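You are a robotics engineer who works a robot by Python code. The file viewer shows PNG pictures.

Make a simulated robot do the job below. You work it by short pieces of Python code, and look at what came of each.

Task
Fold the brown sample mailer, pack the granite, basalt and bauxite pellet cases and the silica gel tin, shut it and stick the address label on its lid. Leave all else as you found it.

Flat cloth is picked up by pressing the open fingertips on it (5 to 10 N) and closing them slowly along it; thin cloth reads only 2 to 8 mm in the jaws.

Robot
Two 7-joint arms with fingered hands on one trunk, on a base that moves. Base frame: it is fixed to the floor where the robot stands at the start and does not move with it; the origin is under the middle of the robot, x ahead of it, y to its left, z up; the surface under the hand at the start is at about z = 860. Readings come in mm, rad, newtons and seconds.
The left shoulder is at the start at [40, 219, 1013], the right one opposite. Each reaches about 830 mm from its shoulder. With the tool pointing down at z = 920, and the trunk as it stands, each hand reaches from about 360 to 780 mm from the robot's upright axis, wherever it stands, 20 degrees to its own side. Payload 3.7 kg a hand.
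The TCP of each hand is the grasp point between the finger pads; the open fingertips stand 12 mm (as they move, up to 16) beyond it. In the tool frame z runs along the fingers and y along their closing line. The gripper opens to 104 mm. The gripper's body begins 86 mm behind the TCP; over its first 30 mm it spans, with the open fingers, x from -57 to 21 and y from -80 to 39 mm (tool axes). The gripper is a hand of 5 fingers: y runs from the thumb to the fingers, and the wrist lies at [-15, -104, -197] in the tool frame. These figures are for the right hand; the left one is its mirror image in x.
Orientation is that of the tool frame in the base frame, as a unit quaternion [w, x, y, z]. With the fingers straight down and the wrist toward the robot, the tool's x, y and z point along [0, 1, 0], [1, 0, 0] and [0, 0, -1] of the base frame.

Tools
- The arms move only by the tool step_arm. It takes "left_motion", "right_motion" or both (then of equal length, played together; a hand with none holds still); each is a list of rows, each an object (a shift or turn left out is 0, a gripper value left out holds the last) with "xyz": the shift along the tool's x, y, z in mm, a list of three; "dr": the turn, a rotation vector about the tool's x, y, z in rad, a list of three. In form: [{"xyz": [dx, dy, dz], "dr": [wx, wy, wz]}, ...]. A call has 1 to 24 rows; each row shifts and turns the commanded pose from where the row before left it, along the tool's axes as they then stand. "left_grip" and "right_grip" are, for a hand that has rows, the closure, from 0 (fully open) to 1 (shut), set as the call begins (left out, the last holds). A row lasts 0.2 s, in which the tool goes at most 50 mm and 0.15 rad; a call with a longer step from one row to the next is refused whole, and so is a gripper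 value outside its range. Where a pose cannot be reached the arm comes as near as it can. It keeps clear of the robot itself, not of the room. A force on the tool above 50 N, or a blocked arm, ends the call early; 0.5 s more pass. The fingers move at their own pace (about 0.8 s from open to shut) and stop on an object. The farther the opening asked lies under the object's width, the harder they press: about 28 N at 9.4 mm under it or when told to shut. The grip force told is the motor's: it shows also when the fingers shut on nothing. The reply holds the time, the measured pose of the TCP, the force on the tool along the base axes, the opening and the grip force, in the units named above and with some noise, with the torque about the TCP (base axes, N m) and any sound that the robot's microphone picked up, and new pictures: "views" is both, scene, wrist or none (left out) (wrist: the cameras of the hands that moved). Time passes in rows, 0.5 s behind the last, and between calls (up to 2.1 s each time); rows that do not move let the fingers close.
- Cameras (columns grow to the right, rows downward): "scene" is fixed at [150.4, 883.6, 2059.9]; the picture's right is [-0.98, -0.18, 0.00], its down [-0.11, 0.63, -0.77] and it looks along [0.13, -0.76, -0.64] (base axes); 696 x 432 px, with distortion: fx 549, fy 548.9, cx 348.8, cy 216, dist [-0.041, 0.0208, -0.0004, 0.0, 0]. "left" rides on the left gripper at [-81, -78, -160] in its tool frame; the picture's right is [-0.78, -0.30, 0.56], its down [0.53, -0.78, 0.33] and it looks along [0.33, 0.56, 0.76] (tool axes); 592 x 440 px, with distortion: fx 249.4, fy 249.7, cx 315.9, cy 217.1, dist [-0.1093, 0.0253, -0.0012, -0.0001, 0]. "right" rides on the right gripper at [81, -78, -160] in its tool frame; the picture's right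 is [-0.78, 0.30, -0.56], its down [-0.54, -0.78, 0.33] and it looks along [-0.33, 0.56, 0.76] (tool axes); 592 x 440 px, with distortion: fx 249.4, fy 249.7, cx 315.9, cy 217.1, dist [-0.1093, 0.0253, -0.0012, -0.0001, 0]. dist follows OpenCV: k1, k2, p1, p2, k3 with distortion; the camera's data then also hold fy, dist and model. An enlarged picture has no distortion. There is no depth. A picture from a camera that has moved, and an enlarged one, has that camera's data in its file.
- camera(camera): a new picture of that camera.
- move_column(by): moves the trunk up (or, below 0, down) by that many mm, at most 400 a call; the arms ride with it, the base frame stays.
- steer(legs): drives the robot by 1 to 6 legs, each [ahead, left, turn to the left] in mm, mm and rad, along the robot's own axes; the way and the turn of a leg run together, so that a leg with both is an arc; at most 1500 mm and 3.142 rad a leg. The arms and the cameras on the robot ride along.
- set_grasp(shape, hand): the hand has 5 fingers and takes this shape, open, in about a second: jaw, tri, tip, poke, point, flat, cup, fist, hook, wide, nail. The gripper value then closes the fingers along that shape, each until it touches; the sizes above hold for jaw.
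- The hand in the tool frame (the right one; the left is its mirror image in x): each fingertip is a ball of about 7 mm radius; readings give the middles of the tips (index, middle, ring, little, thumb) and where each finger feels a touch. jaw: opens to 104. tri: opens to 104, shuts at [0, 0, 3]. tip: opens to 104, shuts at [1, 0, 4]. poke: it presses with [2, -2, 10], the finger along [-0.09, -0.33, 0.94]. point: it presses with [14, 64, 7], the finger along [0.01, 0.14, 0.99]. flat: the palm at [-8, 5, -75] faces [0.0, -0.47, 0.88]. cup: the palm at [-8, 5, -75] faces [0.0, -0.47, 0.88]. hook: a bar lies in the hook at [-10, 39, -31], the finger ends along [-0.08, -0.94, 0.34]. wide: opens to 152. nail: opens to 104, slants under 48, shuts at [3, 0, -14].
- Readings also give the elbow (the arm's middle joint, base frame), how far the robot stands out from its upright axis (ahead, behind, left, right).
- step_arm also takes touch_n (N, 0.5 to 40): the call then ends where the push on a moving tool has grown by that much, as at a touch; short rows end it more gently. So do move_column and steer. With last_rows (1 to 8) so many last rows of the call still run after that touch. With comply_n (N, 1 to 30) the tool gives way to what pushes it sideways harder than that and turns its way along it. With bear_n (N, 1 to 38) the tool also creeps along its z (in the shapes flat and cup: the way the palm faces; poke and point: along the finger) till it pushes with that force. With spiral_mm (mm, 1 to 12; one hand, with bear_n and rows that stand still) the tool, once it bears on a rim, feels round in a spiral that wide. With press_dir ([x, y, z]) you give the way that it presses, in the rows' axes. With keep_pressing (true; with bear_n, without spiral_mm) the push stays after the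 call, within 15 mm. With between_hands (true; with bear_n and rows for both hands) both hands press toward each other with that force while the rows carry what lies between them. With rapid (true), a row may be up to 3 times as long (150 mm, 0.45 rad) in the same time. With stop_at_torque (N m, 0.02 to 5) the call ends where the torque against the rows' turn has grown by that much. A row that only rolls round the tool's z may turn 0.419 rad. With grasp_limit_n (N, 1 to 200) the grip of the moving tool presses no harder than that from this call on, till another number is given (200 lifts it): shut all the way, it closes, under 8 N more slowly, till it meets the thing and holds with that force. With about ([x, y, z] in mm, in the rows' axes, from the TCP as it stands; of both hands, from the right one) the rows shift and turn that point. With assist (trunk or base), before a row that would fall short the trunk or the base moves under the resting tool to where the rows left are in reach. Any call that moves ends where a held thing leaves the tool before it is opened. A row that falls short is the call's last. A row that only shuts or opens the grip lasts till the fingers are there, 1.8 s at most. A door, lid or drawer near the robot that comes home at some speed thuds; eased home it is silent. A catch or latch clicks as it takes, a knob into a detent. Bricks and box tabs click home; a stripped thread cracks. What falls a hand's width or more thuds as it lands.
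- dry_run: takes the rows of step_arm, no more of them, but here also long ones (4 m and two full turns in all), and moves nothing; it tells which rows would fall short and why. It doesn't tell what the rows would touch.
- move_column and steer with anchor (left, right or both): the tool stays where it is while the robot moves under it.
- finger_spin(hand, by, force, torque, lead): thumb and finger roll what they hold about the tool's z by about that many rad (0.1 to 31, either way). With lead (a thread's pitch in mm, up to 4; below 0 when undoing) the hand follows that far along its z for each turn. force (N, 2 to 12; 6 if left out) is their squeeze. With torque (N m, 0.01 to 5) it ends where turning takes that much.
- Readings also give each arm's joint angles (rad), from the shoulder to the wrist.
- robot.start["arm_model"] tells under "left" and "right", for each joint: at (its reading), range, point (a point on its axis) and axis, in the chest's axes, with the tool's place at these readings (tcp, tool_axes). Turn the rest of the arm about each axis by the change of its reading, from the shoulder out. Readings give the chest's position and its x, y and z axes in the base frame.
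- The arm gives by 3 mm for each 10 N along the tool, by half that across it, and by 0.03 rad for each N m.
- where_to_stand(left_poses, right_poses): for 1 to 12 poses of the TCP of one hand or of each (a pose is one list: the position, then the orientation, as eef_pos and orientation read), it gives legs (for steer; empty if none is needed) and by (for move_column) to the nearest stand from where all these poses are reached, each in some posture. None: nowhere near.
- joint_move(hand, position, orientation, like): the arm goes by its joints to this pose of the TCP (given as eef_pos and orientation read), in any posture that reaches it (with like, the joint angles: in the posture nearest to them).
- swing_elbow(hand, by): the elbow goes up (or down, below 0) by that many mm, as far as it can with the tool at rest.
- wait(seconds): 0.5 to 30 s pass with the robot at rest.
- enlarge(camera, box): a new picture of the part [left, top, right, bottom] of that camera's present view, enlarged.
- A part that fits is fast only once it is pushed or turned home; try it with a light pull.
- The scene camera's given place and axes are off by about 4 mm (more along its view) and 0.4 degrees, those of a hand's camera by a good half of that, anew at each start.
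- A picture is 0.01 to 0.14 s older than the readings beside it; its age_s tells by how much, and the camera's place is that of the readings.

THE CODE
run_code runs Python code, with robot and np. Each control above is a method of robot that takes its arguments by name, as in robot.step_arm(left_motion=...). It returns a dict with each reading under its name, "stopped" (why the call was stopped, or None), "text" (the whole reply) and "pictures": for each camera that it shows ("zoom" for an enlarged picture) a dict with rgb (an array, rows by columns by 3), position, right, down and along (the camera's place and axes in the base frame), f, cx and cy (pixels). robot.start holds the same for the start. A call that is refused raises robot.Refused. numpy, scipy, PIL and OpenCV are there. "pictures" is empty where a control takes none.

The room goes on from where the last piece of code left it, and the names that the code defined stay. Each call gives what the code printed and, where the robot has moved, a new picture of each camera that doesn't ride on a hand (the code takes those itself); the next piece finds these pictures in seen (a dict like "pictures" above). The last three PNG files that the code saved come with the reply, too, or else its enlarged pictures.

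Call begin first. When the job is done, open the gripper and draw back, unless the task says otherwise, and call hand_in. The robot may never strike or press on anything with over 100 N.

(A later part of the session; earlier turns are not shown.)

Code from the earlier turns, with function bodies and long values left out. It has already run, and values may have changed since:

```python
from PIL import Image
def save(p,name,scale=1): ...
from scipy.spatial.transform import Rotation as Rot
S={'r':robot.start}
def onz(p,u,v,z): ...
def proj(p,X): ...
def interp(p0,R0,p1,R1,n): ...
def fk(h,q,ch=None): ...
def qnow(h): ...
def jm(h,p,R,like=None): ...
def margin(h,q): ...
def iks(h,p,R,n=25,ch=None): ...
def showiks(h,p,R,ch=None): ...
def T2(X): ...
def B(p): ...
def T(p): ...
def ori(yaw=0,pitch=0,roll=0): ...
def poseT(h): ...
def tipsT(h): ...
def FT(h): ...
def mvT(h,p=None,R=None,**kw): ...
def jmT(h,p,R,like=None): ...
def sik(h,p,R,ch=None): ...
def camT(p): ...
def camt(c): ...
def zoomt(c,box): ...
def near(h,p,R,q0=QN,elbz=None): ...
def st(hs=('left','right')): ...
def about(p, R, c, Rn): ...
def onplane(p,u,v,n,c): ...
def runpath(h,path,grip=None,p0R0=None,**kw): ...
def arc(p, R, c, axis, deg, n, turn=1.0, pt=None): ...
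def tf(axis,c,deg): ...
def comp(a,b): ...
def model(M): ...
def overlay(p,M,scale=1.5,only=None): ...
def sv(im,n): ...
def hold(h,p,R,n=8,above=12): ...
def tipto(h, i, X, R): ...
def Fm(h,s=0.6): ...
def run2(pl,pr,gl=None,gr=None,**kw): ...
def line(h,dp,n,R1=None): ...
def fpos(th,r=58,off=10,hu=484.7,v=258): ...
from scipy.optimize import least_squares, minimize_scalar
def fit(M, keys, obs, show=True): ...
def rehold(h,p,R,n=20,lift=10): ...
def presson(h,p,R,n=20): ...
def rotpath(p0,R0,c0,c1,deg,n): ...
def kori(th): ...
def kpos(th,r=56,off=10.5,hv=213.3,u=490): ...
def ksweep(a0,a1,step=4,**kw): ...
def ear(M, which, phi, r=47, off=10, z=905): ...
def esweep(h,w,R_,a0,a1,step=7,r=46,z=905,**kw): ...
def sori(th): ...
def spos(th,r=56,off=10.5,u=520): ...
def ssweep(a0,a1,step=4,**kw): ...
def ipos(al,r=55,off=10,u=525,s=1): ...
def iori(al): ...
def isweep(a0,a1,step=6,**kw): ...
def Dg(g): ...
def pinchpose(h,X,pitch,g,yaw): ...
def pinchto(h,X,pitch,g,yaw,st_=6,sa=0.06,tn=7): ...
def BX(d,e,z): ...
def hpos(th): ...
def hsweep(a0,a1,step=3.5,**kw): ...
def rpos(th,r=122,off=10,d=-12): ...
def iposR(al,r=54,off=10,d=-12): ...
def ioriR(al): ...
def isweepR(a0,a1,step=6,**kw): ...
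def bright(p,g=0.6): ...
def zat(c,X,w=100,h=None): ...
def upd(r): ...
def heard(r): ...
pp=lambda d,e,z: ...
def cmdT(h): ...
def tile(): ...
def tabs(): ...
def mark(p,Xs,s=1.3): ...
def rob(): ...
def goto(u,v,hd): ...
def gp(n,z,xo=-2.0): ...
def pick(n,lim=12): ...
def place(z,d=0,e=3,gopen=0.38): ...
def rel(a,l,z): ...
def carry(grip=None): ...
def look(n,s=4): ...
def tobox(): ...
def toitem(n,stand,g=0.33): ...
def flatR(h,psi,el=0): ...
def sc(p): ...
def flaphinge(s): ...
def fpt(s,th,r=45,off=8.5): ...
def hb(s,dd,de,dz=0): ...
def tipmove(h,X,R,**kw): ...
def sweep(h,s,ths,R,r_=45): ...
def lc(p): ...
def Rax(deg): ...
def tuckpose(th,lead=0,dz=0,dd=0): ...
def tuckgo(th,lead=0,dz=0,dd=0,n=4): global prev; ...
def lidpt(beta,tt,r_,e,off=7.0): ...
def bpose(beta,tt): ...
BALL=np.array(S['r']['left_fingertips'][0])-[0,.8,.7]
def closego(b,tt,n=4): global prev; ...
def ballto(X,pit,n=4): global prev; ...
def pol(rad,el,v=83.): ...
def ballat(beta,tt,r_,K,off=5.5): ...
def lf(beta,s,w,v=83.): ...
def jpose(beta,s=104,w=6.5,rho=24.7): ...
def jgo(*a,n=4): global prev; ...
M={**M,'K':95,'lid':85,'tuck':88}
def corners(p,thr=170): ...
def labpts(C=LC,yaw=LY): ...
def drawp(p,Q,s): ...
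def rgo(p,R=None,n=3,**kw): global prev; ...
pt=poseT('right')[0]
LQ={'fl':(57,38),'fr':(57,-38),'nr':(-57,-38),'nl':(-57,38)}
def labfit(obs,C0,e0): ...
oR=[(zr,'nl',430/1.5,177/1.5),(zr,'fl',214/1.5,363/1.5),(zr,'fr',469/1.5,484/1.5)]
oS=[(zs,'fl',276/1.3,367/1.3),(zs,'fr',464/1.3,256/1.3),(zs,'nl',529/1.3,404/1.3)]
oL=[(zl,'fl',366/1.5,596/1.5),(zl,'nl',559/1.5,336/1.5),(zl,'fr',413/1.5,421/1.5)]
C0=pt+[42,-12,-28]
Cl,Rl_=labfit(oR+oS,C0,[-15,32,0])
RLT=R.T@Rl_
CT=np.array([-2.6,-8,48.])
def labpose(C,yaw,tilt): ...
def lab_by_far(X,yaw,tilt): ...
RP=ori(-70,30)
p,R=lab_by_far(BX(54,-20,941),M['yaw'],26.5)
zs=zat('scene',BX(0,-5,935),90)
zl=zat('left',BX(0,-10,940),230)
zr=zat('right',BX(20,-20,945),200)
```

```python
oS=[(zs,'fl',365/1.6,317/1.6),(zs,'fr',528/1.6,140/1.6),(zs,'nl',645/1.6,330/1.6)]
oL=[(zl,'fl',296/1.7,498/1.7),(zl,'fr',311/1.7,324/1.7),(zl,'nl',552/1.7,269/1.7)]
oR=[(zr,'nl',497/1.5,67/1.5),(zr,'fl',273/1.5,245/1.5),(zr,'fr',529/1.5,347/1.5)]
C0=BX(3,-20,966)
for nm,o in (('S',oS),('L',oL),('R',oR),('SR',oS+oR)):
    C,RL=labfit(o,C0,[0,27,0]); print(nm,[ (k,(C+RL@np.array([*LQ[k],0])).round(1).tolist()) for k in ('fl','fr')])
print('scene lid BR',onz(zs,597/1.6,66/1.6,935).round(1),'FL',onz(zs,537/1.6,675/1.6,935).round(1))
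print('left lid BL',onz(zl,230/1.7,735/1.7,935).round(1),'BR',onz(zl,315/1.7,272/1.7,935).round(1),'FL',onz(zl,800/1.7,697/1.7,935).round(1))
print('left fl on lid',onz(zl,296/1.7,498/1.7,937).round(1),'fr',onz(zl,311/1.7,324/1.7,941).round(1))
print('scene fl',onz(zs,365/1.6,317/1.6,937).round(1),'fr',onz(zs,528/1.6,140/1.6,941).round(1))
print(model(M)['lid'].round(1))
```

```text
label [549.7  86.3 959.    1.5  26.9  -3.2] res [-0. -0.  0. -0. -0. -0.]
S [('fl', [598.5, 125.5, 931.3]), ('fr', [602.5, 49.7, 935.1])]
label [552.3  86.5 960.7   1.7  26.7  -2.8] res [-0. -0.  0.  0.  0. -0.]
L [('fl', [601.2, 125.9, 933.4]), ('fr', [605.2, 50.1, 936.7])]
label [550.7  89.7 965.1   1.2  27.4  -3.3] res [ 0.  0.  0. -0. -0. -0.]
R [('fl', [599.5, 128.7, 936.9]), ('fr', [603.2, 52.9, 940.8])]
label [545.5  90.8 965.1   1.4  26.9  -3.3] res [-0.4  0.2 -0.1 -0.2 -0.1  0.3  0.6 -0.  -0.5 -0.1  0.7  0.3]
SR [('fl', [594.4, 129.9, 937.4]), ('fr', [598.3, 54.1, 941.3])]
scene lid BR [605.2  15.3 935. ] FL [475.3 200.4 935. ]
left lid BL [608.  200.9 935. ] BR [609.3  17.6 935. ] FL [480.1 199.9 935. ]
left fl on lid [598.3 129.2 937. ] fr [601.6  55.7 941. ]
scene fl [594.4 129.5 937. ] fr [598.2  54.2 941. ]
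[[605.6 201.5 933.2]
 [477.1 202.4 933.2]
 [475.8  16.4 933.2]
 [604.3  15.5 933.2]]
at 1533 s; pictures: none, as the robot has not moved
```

```python
p,R=poseT('right'); CT=R.T@(C-p); RLT=R.T@RL; print(CT.round(1))
Fe=np.array([597.6,89.0,935.0]); YL=-0.3
prev=(p,R)
p1,R1=lab_by_far(Fe+[0,0,4],YL,27); rgo(p1,R1,n=4)
zs=zat('scene',BX(0,-5,935),90); zr=zat('right',BX(20,-20,945),200); zl=zat('left',BX(0,-10,940),230)
def labQ(C,RL): return np.array([C+RL@np.array([*LQ[k],0.]) for k in ('fl','fr','nr','nl')])
p,R=poseT('right'); Q=labQ(p+R@CT,R@RLT); print(Q.round(1))
sv(drawp(zs,Q,1.6),'a.png'); sv(drawp(zl,Q,1.7),'b.png'); save(zr,'c.png',1.5)
```

```text
[ -3.6 -10.   48.5]
[504.3  91.1 988.8] F [ 0.1  0.2 -0.1] [ 0.01 -0.02  0.  ] 0.0 [[9.7, -1.6, 2.5], [-9.9, 0.3, 2.1], None, None, [0.0, -1.7, 3.1]] None
[[598.1 125.1 937.9]
 [597.6  49.1 937.9]
 [496.1  49.8 989.9]
 [496.7 125.8 989.9]]
at 1534 s; pictures: scene, a.png, b.png, c.png
```

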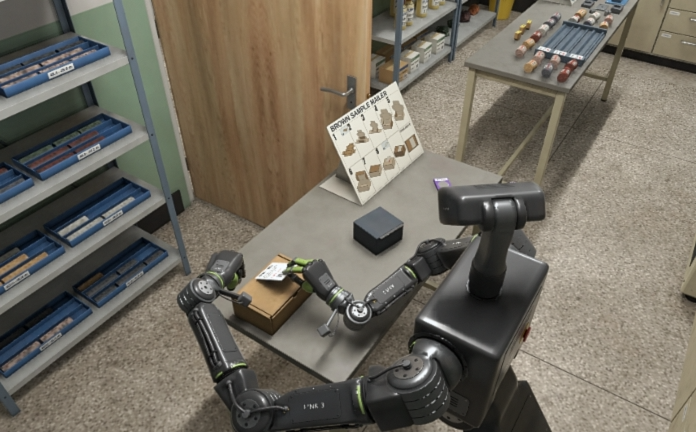

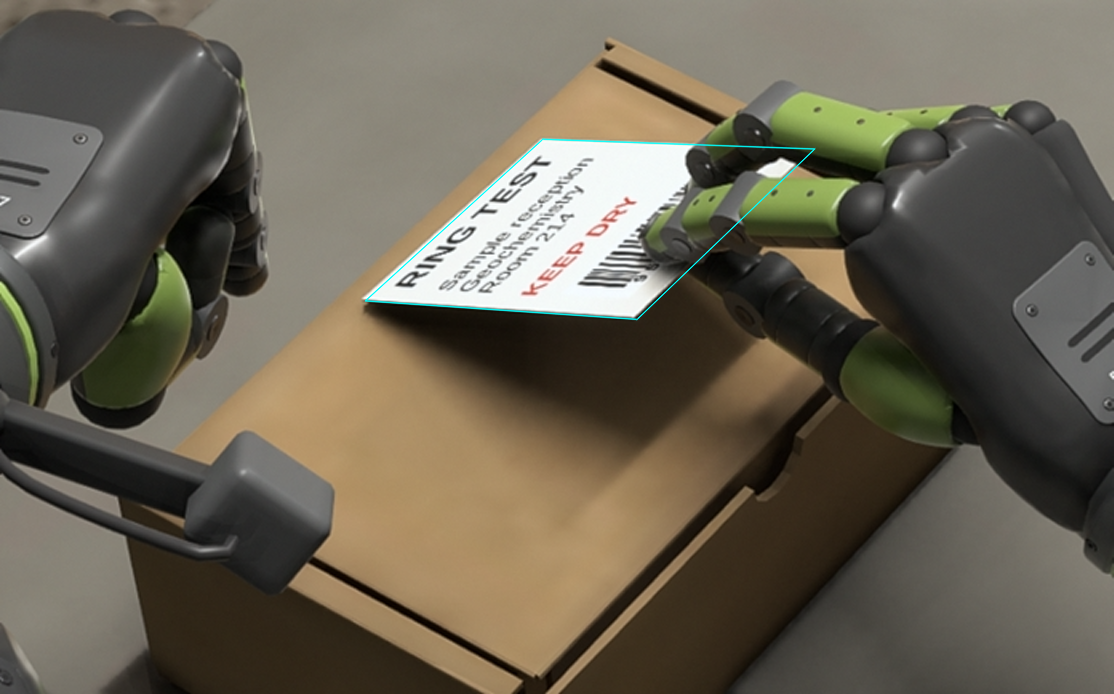

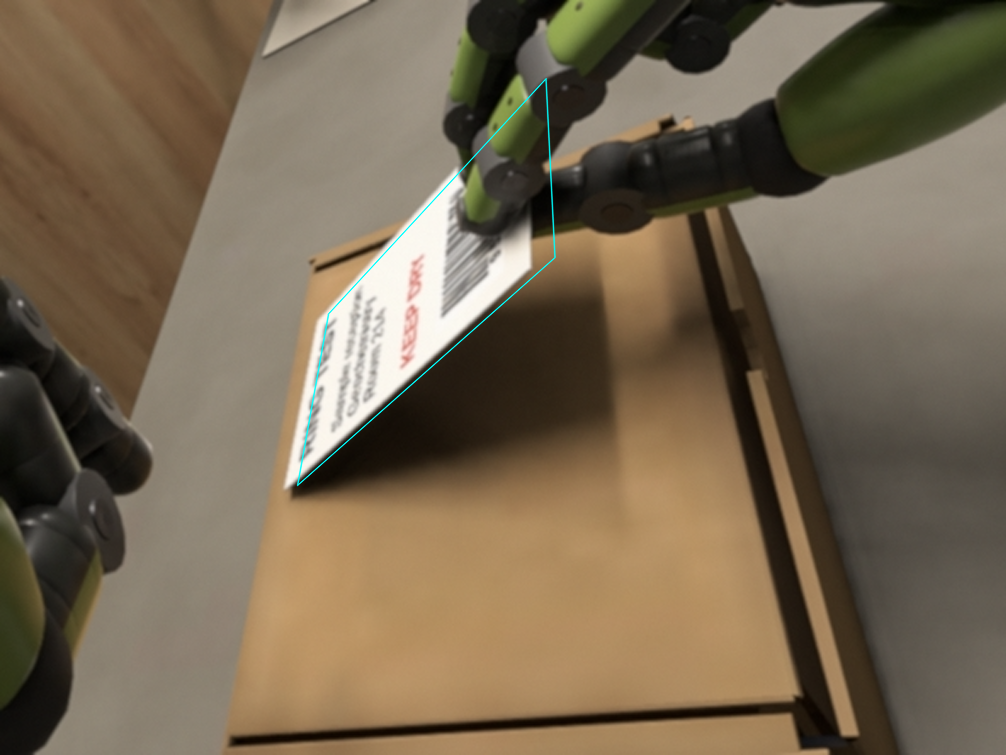

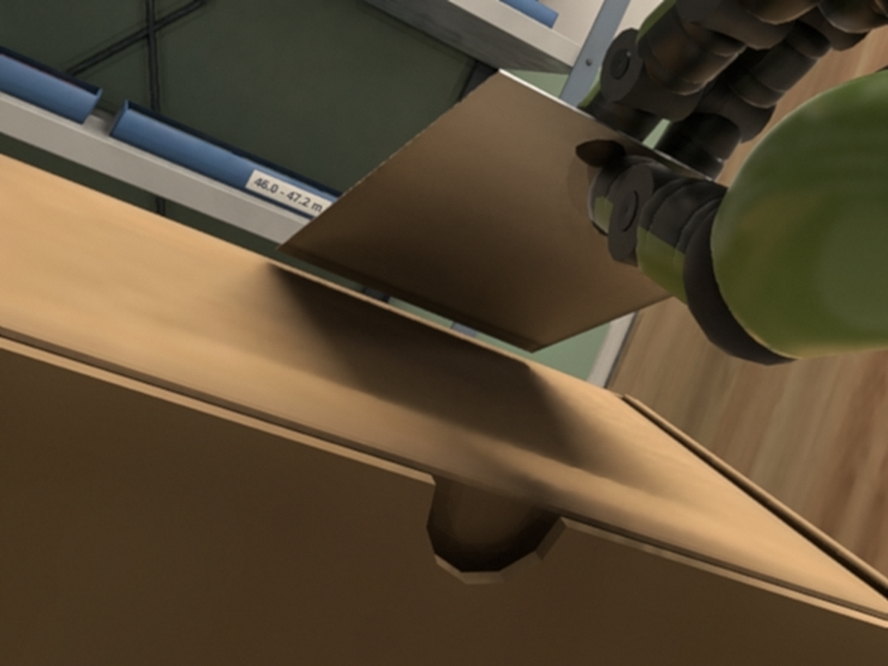

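```python
print(prev, CT, RLT, M)
r=upd(robot.wait(seconds=0.5))
st('right'); st('left')
```

```text
(array([503.892,  92.875, 989.662]), array([[ 0.039,  0.307,  0.951],
       [ 0.997, -0.077, -0.016],
       [ 0.068,  0.948, -0.309]])) [ -3.627 -10.036  48.535] [[-0.001  0.997  0.076]
 [-0.156 -0.075  0.985]
 [ 0.988 -0.011  0.156]] {'u': 542.3, 'v': 108.9, 'yaw': -0.4, 'F': 88, 'K': 95, 'eKL': 94, 'eFL': 92, 'sL': 90, 'pL': 90, 'iL': 90, 'eKR': 92, 'eFR': 92, 'sR': 90, 'pR': 90, 'iR': 90, 'lid': 85, 'tuck': 88, 'dL': 93.5, 'dR': 92}
right tri p [504.4  91.2 988.9] z [ 0.95 -0.02 -0.31] y [ 0.31 -0.08  0.95] F [-0.1 -0.8  0. ] gap 0.0 gf 13.7 idx [510.  100.3 992. ] th [504.8  91.1 982.5] qm 0.58 elb [ 196. -193.  980.]
  >> left_mean force: [0.1, 0.18, 0.04] | right_mean force: [0.06, 0.17, 0.42] | right_touch: [[8.8, -1.1, 3.3], [-9.7, 1.3, 2.3], -, -, [-0.2, -0.5, 3.9]]
left poke p [ 563.9  203.4 1040.3] z [ 0.18 -0.47 -0.86] y [ 0.29 -0.81  0.5 ] F [-0.7 -0.2 -0.1] gap 0.2 gf 0.0 idx [ 561.8  202.2 1037.4] th [ 550.6  223.6 1074. ] qm 0.94 elb [ 248.  494. 1086.]
  >> left_mean force: [0.1, 0.18, 0.04] | right_mean force: [0.06, 0.17, 0.42] | right_touch: [[8.8, -1.1, 3.3], [-9.7, 1.3, 2.3], -, -, [-0.2, -0.5, 3.9]]
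at 1535 s; pictures: scene
```

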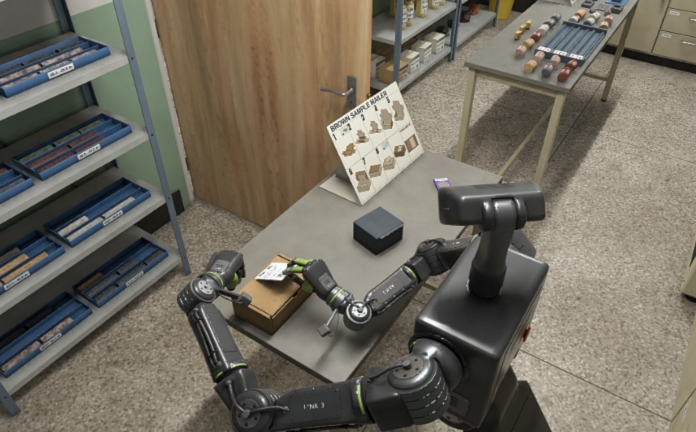

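```python
pl=camt('left'); pr=camt('right')
p,R=poseT('right'); C=p+R@CT; RL=R@RLT
print(C, labQ(C,RL).round(1))
Image.fromarray(drawp(pl,labQ(C,RL),2)).save('a.png')
Image.fromarray(drawp(pr,labQ(C,RL),2)).save('b.png')
z=zoomt('scene',[210,230,350,340]); save(z,'c.png')
```

```text
[547.216  87.479 963.994] [[598.2 125.1 938. ]
 [597.7  49.1 938. ]
 [496.2  49.8 990. ]
 [496.8 125.8 990. ]]
at 1535 s; pictures: a.png, b.png, c.png
```

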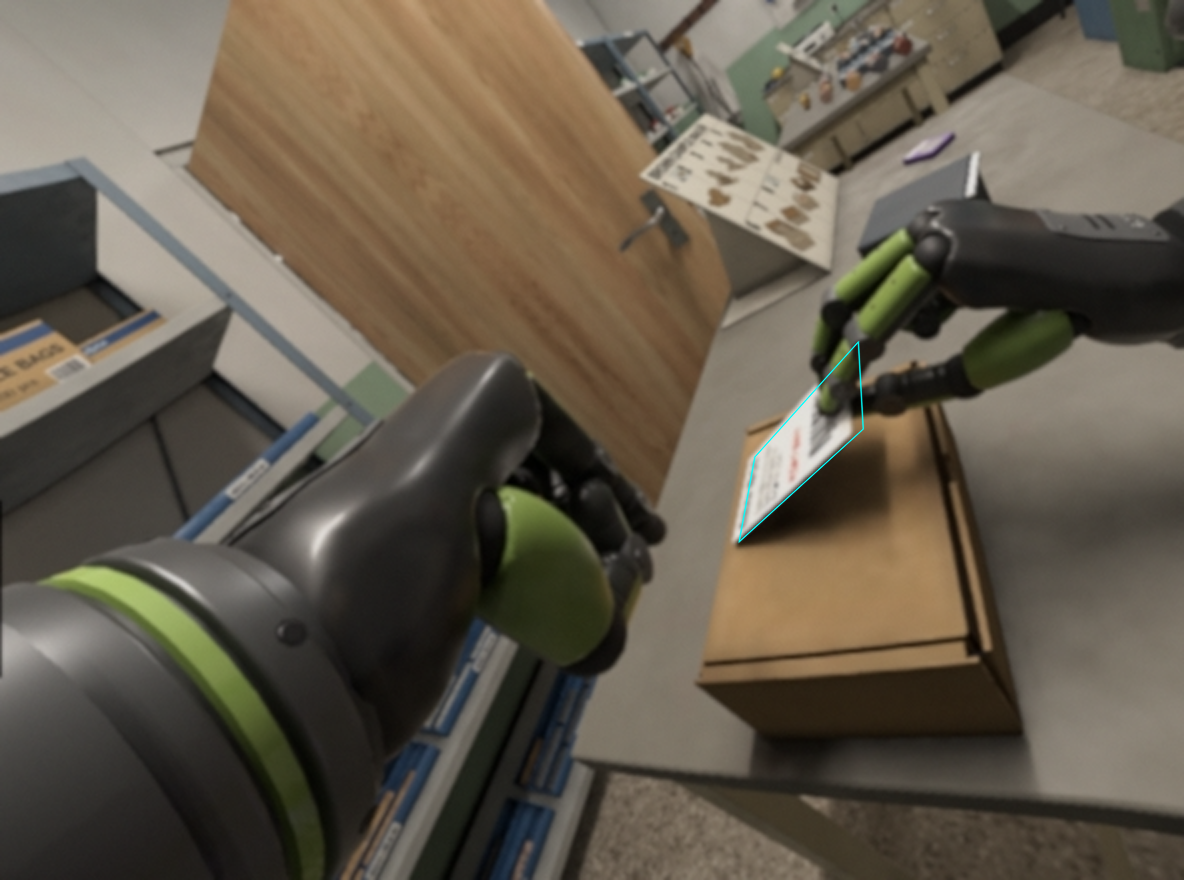

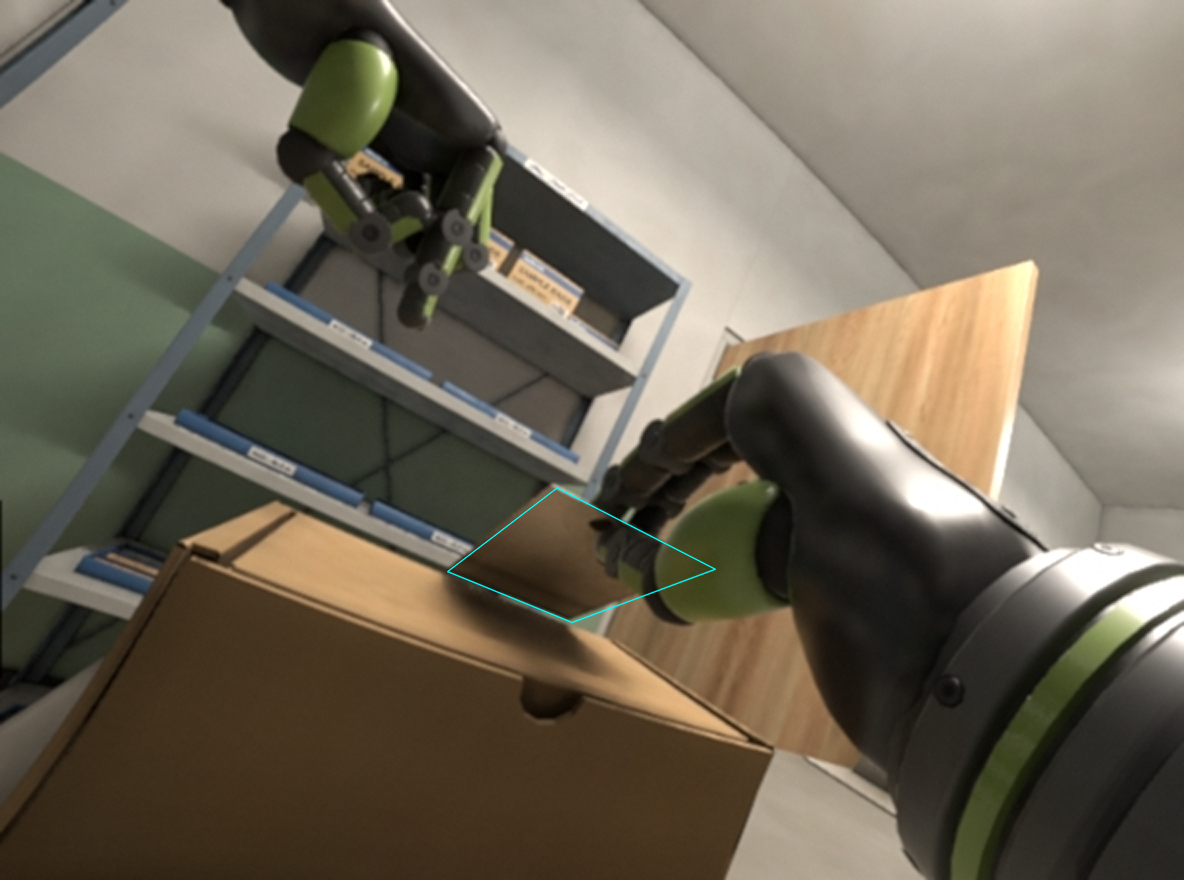

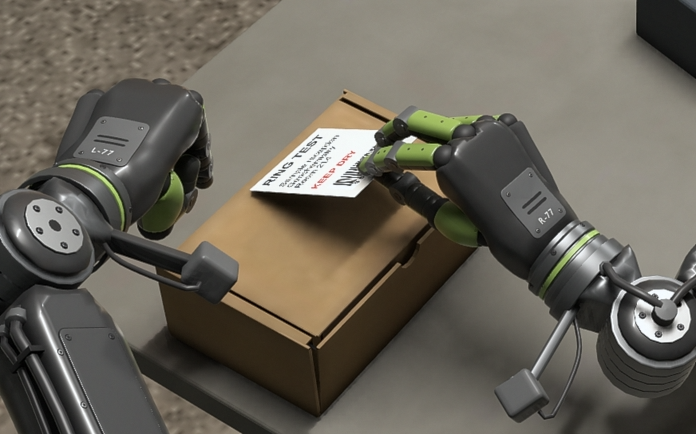

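```python
p0=prev[0].copy()
F=rgo(p0+[0,0,-3.5],n=2)
pa=prev[0].copy()
t0=np.radians(27)
for t in (24,21,18):
    tt=np.radians(t)
    dp=103*np.array([-np.cos(tt)+np.cos(t0),0,np.sin(tt)-np.sin(t0)])
    F=rgo(pa+dp,n=2)
    if np.linalg.norm(F)>4: break
pl=camt('left'); pr=camt('right')
save(pl,'a.png',2); save(pr,'b.png',2)
z=zoomt('scene',[230,240,330,320]); save(z,'c.png')
```

```text
[503.2  91.9 985.8] F [0.1 0.2 0.3] [-0.03 -0.03 -0.02] 0.0 [[9.7, -0.6, 2.7], [-9.7, 1.0, 3.0], None, None, [-0.6, -1.7, 2.6]] None
[501.2  91.2 980.6] F [-0.1  0.   0.2] [-0.03 -0.04 -0.01] 0.0 [[8.9, -1.2, 2.4], [-10.9, 1.0, 2.6], None, None, [-0.1, -1.3, 1.6]] None
[498.8  92.4 974.2] F [-0.2 -0.2  0.2] [ 0.01 -0.03  0.  ] 0.0 [[9.2, -1.9, 3.0], [-10.4, 0.6, 3.3], None, None, [0.5, -0.2, 1.8]] None
[497.8  92.3 970.5] F [-0.1 -0.1  0.4] [-0.01 -0.05  0.01] 0.0 [[7.9, -1.7, 3.7], [-9.3, 0.9, 3.0], None, None, [0.0, -1.1, 1.3]] None
at 1540 s; pictures: scene, a.png, b.png, c.png
```

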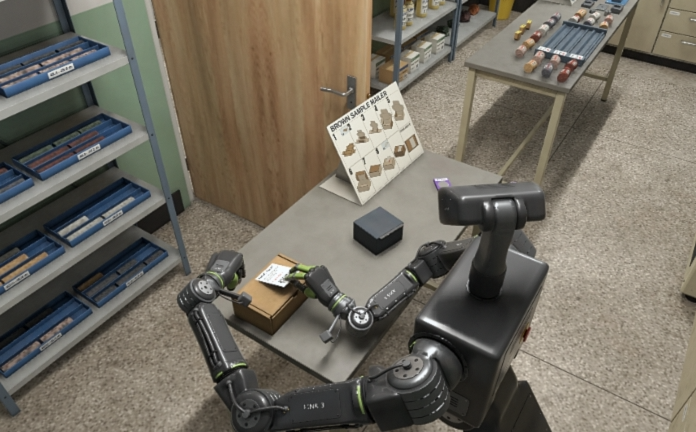

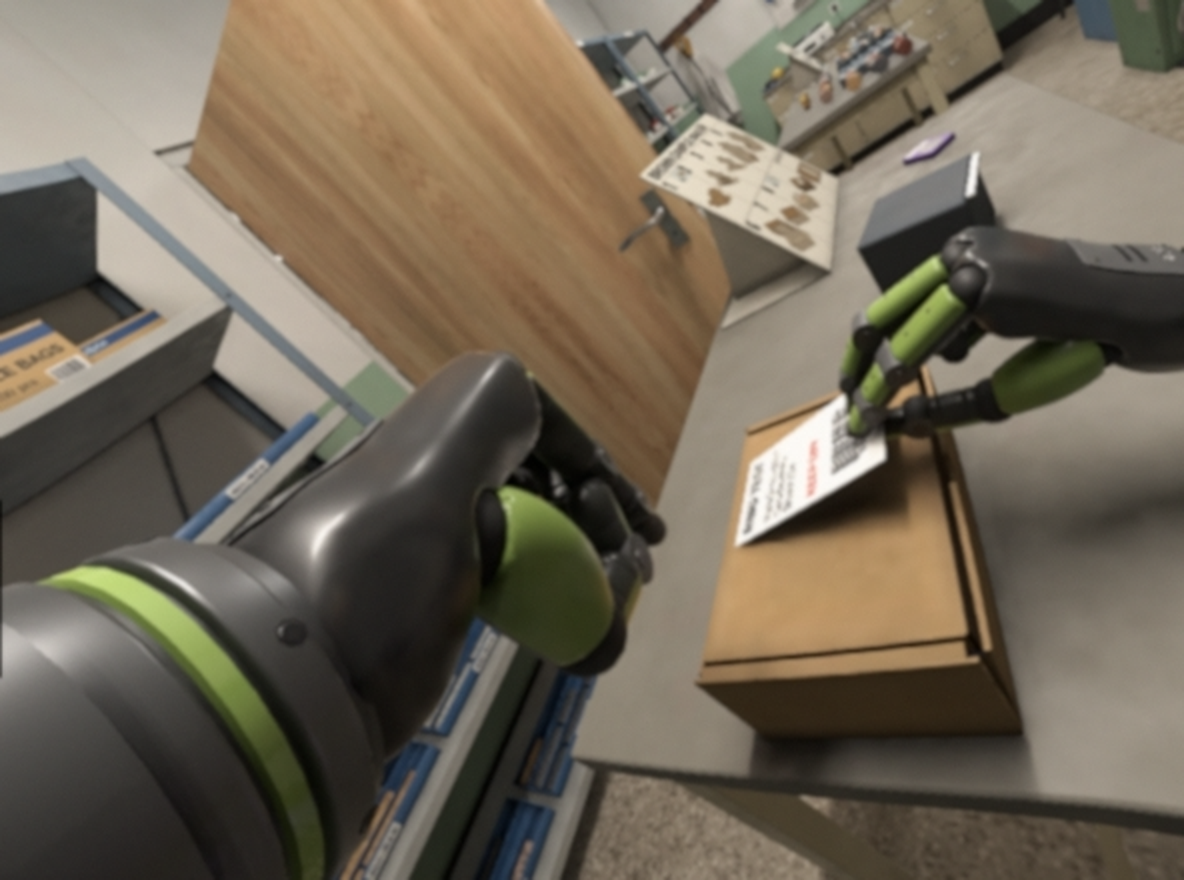

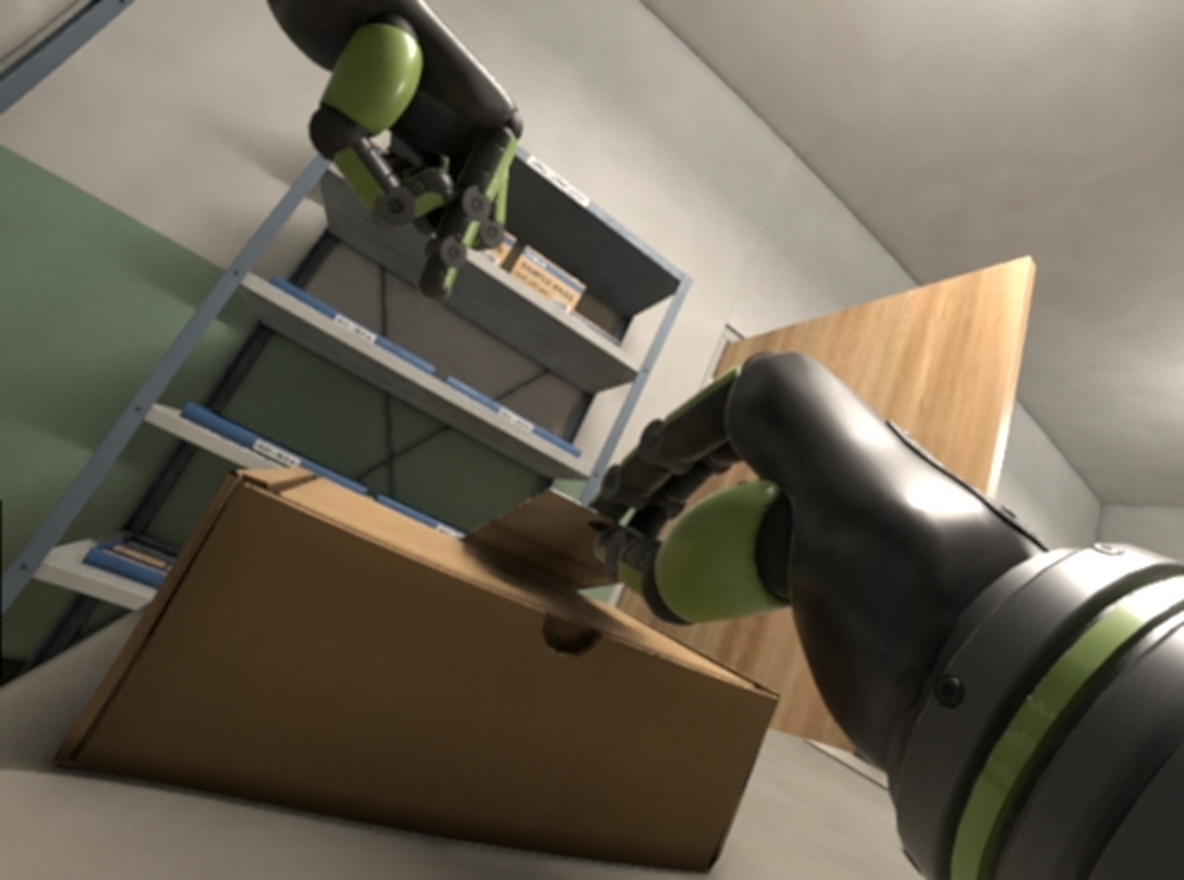

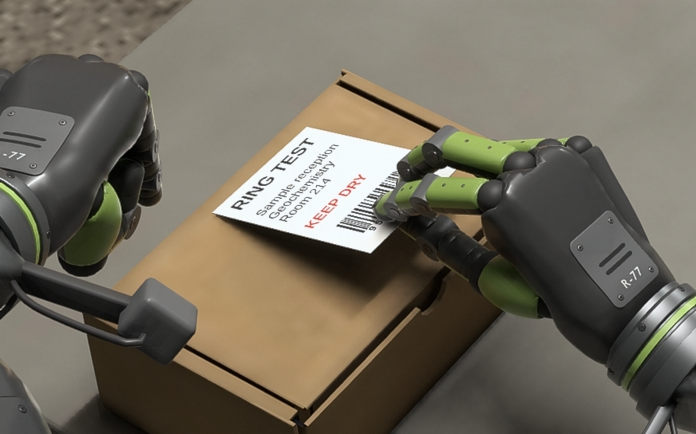

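```python
print(onz(z,(215,213),935.5) if False else '')
for t in (15.5,13.5,12):
    tt=np.radians(t)
    dp=103*np.array([-np.cos(tt)+np.cos(t0),0,np.sin(tt)-np.sin(t0)])
    F=rgo(pa+dp,n=2)
    if np.linalg.norm(F)>1.5: break
st('right')
pl=camt('left'); pr=camt('right')
save(pl,'a.png',2); save(pr,'b.png',2)
z=zoomt('scene',[230,240,330,320]); save(z,'c.png',1.5)
```

```text
[495.9  92.7 965.1] F [-0.1 -0.1  0.2] [-0.05  0.    0.02] 0.0 [[8.5, -0.7, 3.7], [-10.6, 1.0, 2.9], None, None, [-0.2, -0.9, 2.3]] None
[495.   92.5 963.1] F [-0.1  0.1  0.2] [ 0.   -0.04 -0.02] 0.0 [[9.2, -0.9, 3.7], [-9.3, 0.8, 2.6], None, None, [-0.6, -1.7, 2.1]] None
[495.8  91.7 960.1] F [0.2 0.3 0.4] [ 0.01 -0.09 -0.01] 0.0 [[8.4, -0.4, 4.5], [-10.1, 0.6, 4.6], None, None, [-0.2, -0.6, 2.9]] None
right tri p [495.8  91.7 960.1] z [ 0.95 -0.02 -0.31] y [ 0.31 -0.08  0.95] F [ 0.2 -1.1  1. ] gap 0.0 gf 13.8 idx [501.4 100.8 963.2] th [496.2  91.6 953.7] qm 0.56 elb [ 186. -188.  976.]
  >> left_mean force: [0.06, 0.34, 0.18] | right_mean force: [0.28, 0.2, 0.45] | right_touch: [[8.4, -0.4, 4.5], [-10.1, 0.6, 4.6], -, -, [-0.2, -0.6, 2.9]]
at 1544 s; pictures: scene, a.png, b.png, c.png
```

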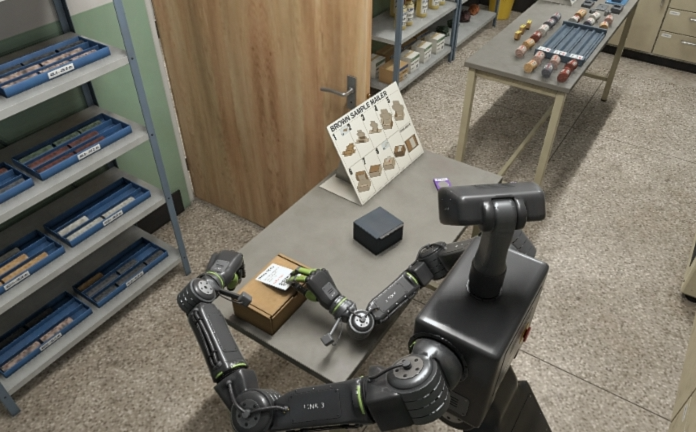

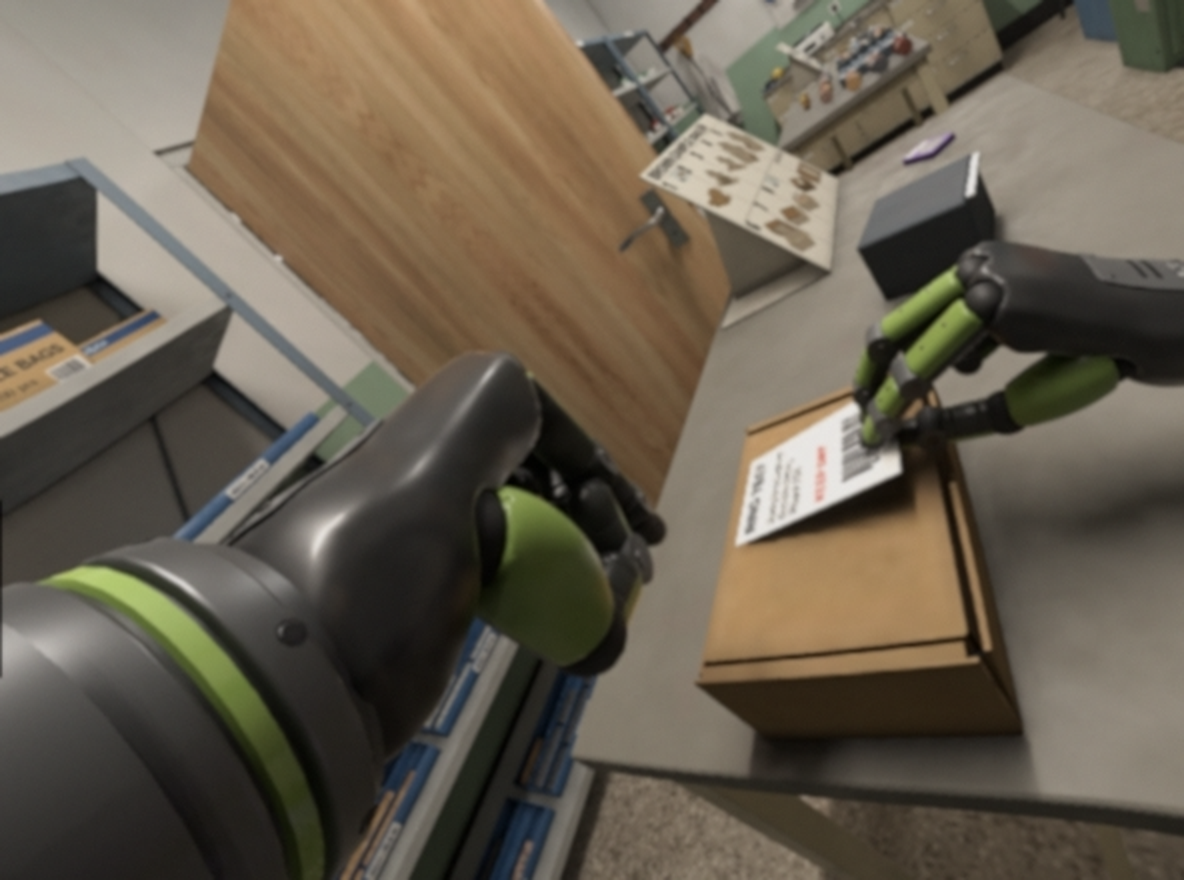

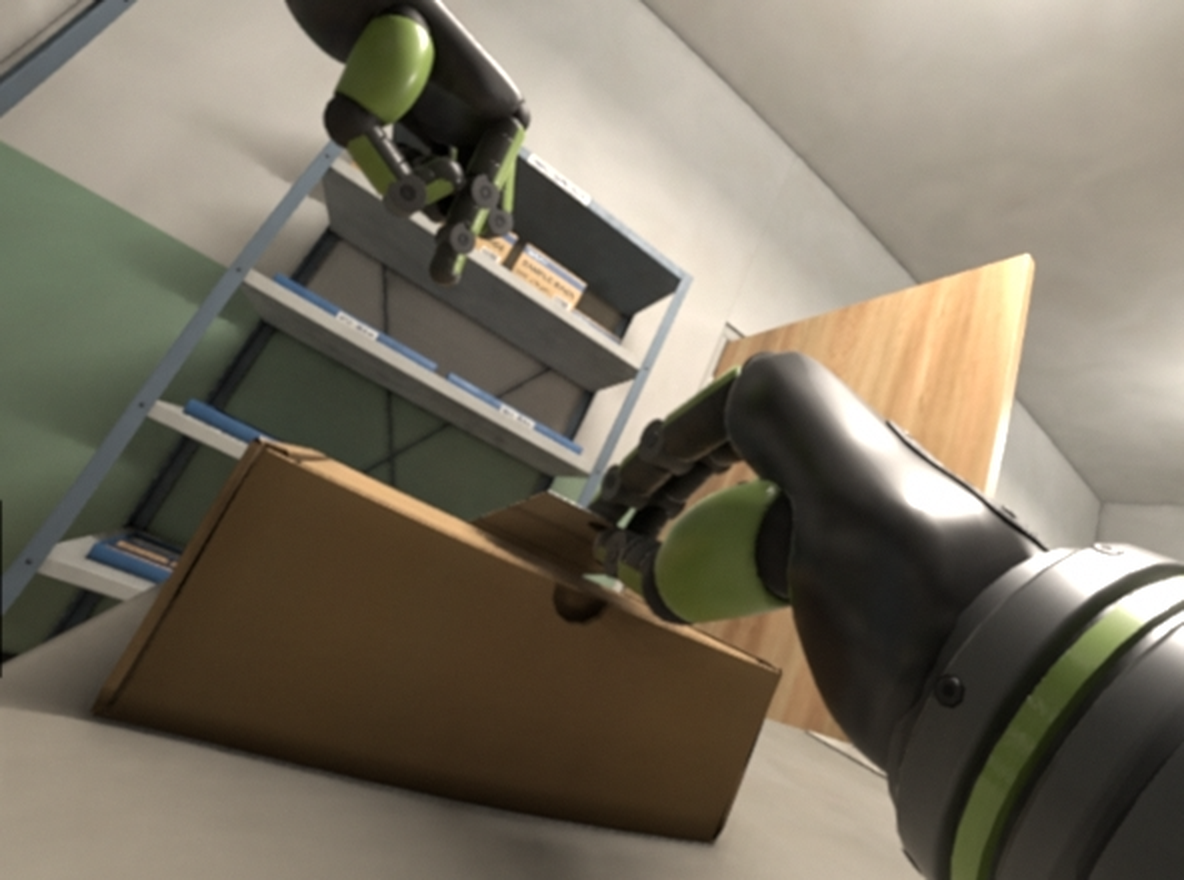

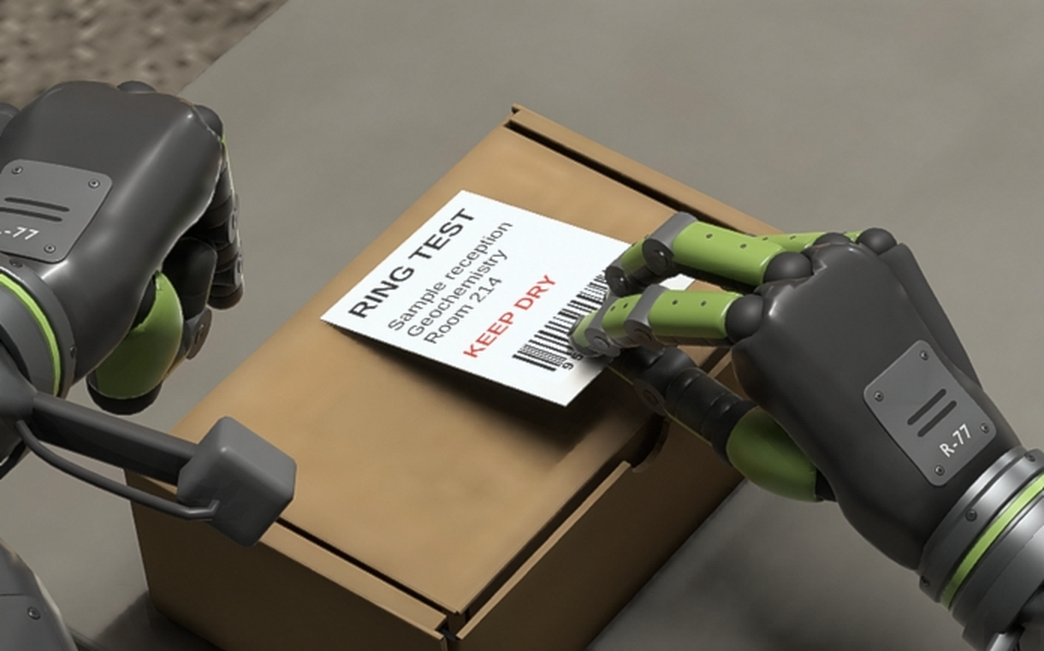

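```python
f=lambda x,y,zz: onz(z,(x+.5)/1.5-.5,(y+.5)/1.5-.5,zz).round(1)
print('far L',f(320,320,935.5),'far R',f(463,190,935.5),'near L',f(566,406,961))
print('lid farR',f(505,125,935),'lid nearL',f(458,613,935))
print(BX(47,-20,936), RP, BALL)
pt=BX(47,-20,965)-RP@BALL
r=mvT('left',pt+[0,30,30],RP); r=mvT('left',pt,RP); st('left')
pl=camt('left'); save(pl,'a.png',2)
z=zoomt('scene',[230,240,330,320]); save(z,'c.png',1.5)
```

```text
far L [597.6 123.1 935.5] far R [596.8  46.4 935.5] near L [485.2 125.1 961. ]
lid farR [605.7  11.7 935. ] lid nearL [474.7 197.6 935. ]
[589.159  88.572 936.   ] [[ 0.94   0.296  0.171]
 [ 0.342 -0.814 -0.47 ]
 [ 0.     0.5   -0.866]] [-1.9  0.2  2.3]
left poke p [591.5  91.1 964.5] z [ 0.17 -0.47 -0.87] y [ 0.3  -0.81  0.5 ] F [ 0.9  0.  -0.5] gap 0.2 gf 0.1 idx [589.3  89.9 961.6] th [578.3 111.2 998.3] qm 0.62 elb [ 274.  396. 1070.]
  >> right_touch: [[9.1, -0.7, 4.1], [-8.5, 1.7, 4.0], -, -, [0.2, -1.4, 2.8]]
at 1547 s; pictures: scene, a.png, c.png
```

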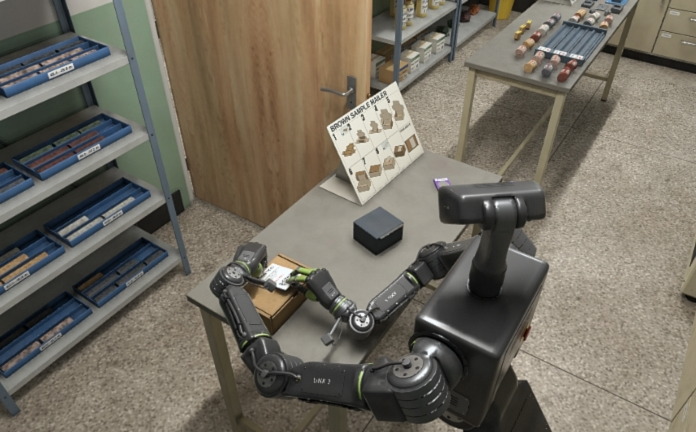

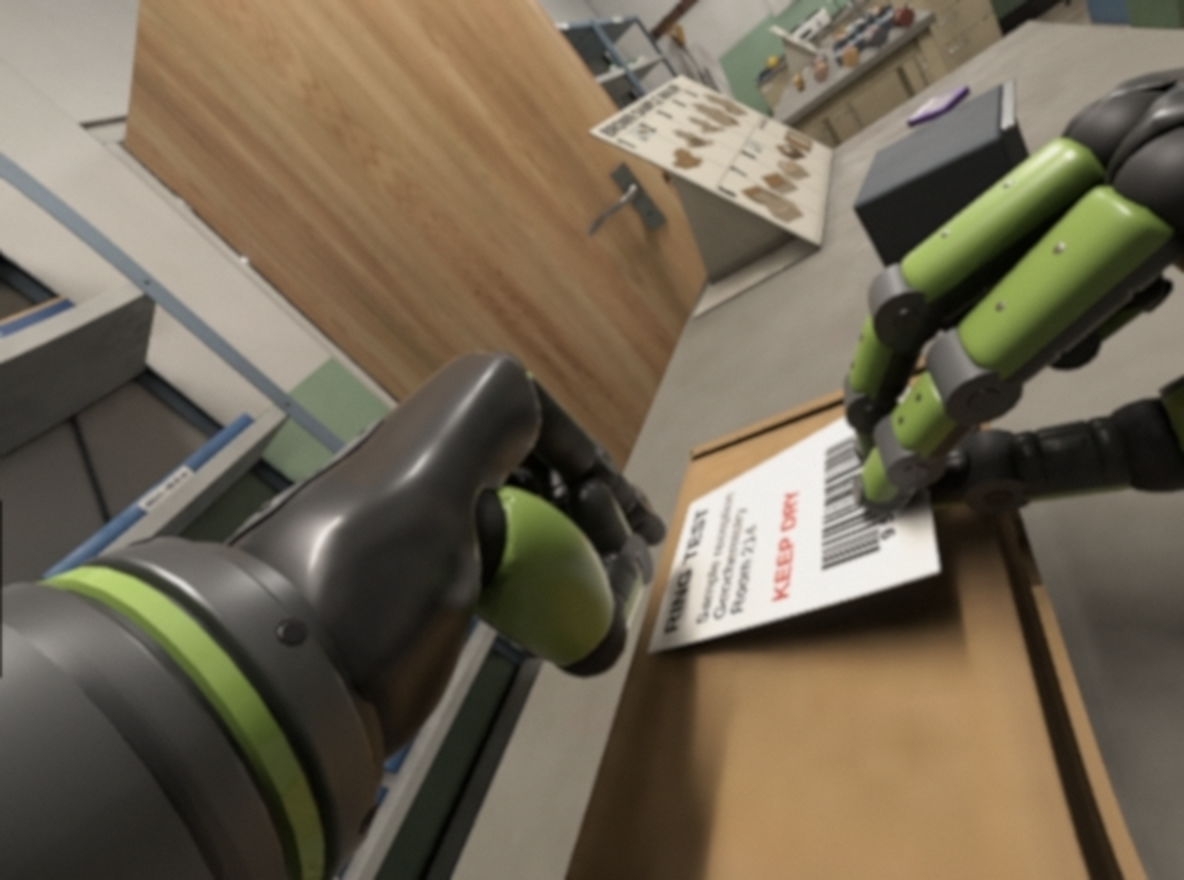

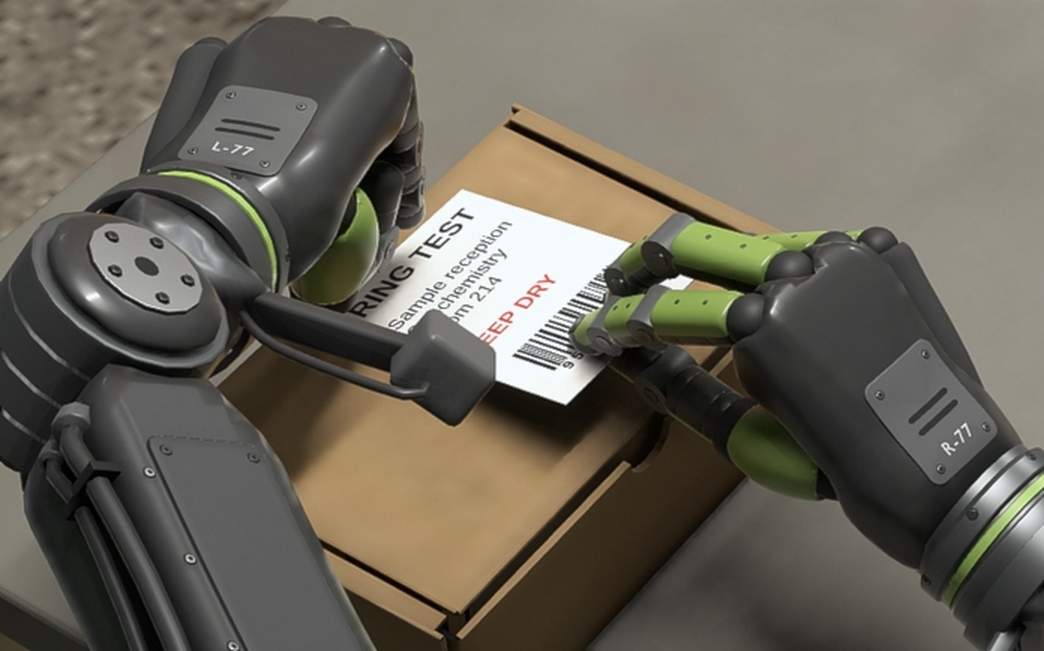

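```python
pt=BX(46.5,-21,950)-RP@BALL
r=mvT('left',pt,RP); 
lprev=(pt.copy(),RP)
def lgo(p,R=None,n=3,**kw):
    global lprev
    R=lprev[1] if R is None else R
    r=runpath('left',interp(*lprev,np.array(p,float),R,n),p0R0=lprev,**kw); lprev=(np.array(p,float),R)
    F=Fm('left'); print('L',tipsT('left')[0].round(1),'F',np.round(F,1),S['r'].get('left_touch'),'RF',FT('right').round(1),r['stopped']); return F
print(poseT('left')[0],pt)
for k in range(10):
    F=lgo(lprev[0]+[0,0,-1.2],n=1)
    if F[2]>2.0: break
pl=camt('left'); save(pl,'a.png',2)
```

```text
[591.336  89.053 953.6  ] [589.985  89.469 951.892]
L [588.8  87.6 949.2] F [0.2 0.1 0.3] None RF [-0.2  0.   0.7] None
L [588.3  89.3 947.3] F [ 0.3 -0.  -0.1] None RF [0.  0.  0.4] None
L [588.2  88.2 947.2] F [ 0.5 -0.2 -0.3] None RF [ 0.4 -0.  -0.1] None
L [587.9  88.9 946.4] F [-0.1 -0.1 -0.1] None RF [-0.1  0.2  1.1] None
L [589.4  85.  944.9] F [0.2 0.2 0.7] [[-3.9, -1.4, 8.2], None, None, None, None] RF [ 0.2 -0.3  0.3] None
L [589.   87.1 942.5] F [ 0.3 -0.   0.6] [[-4.3, -3.5, 7.3], None, None, None, None] RF [ 0.1  0.1 -0.8] None
L [589.6  87.1 944. ] F [0.1 0.  2.3] [[-3.0, -2.2, 7.8], None, None, None, None] RF [-0.1 -0.8 -0.1] None
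at 1555 s; pictures: scene, a.png
```

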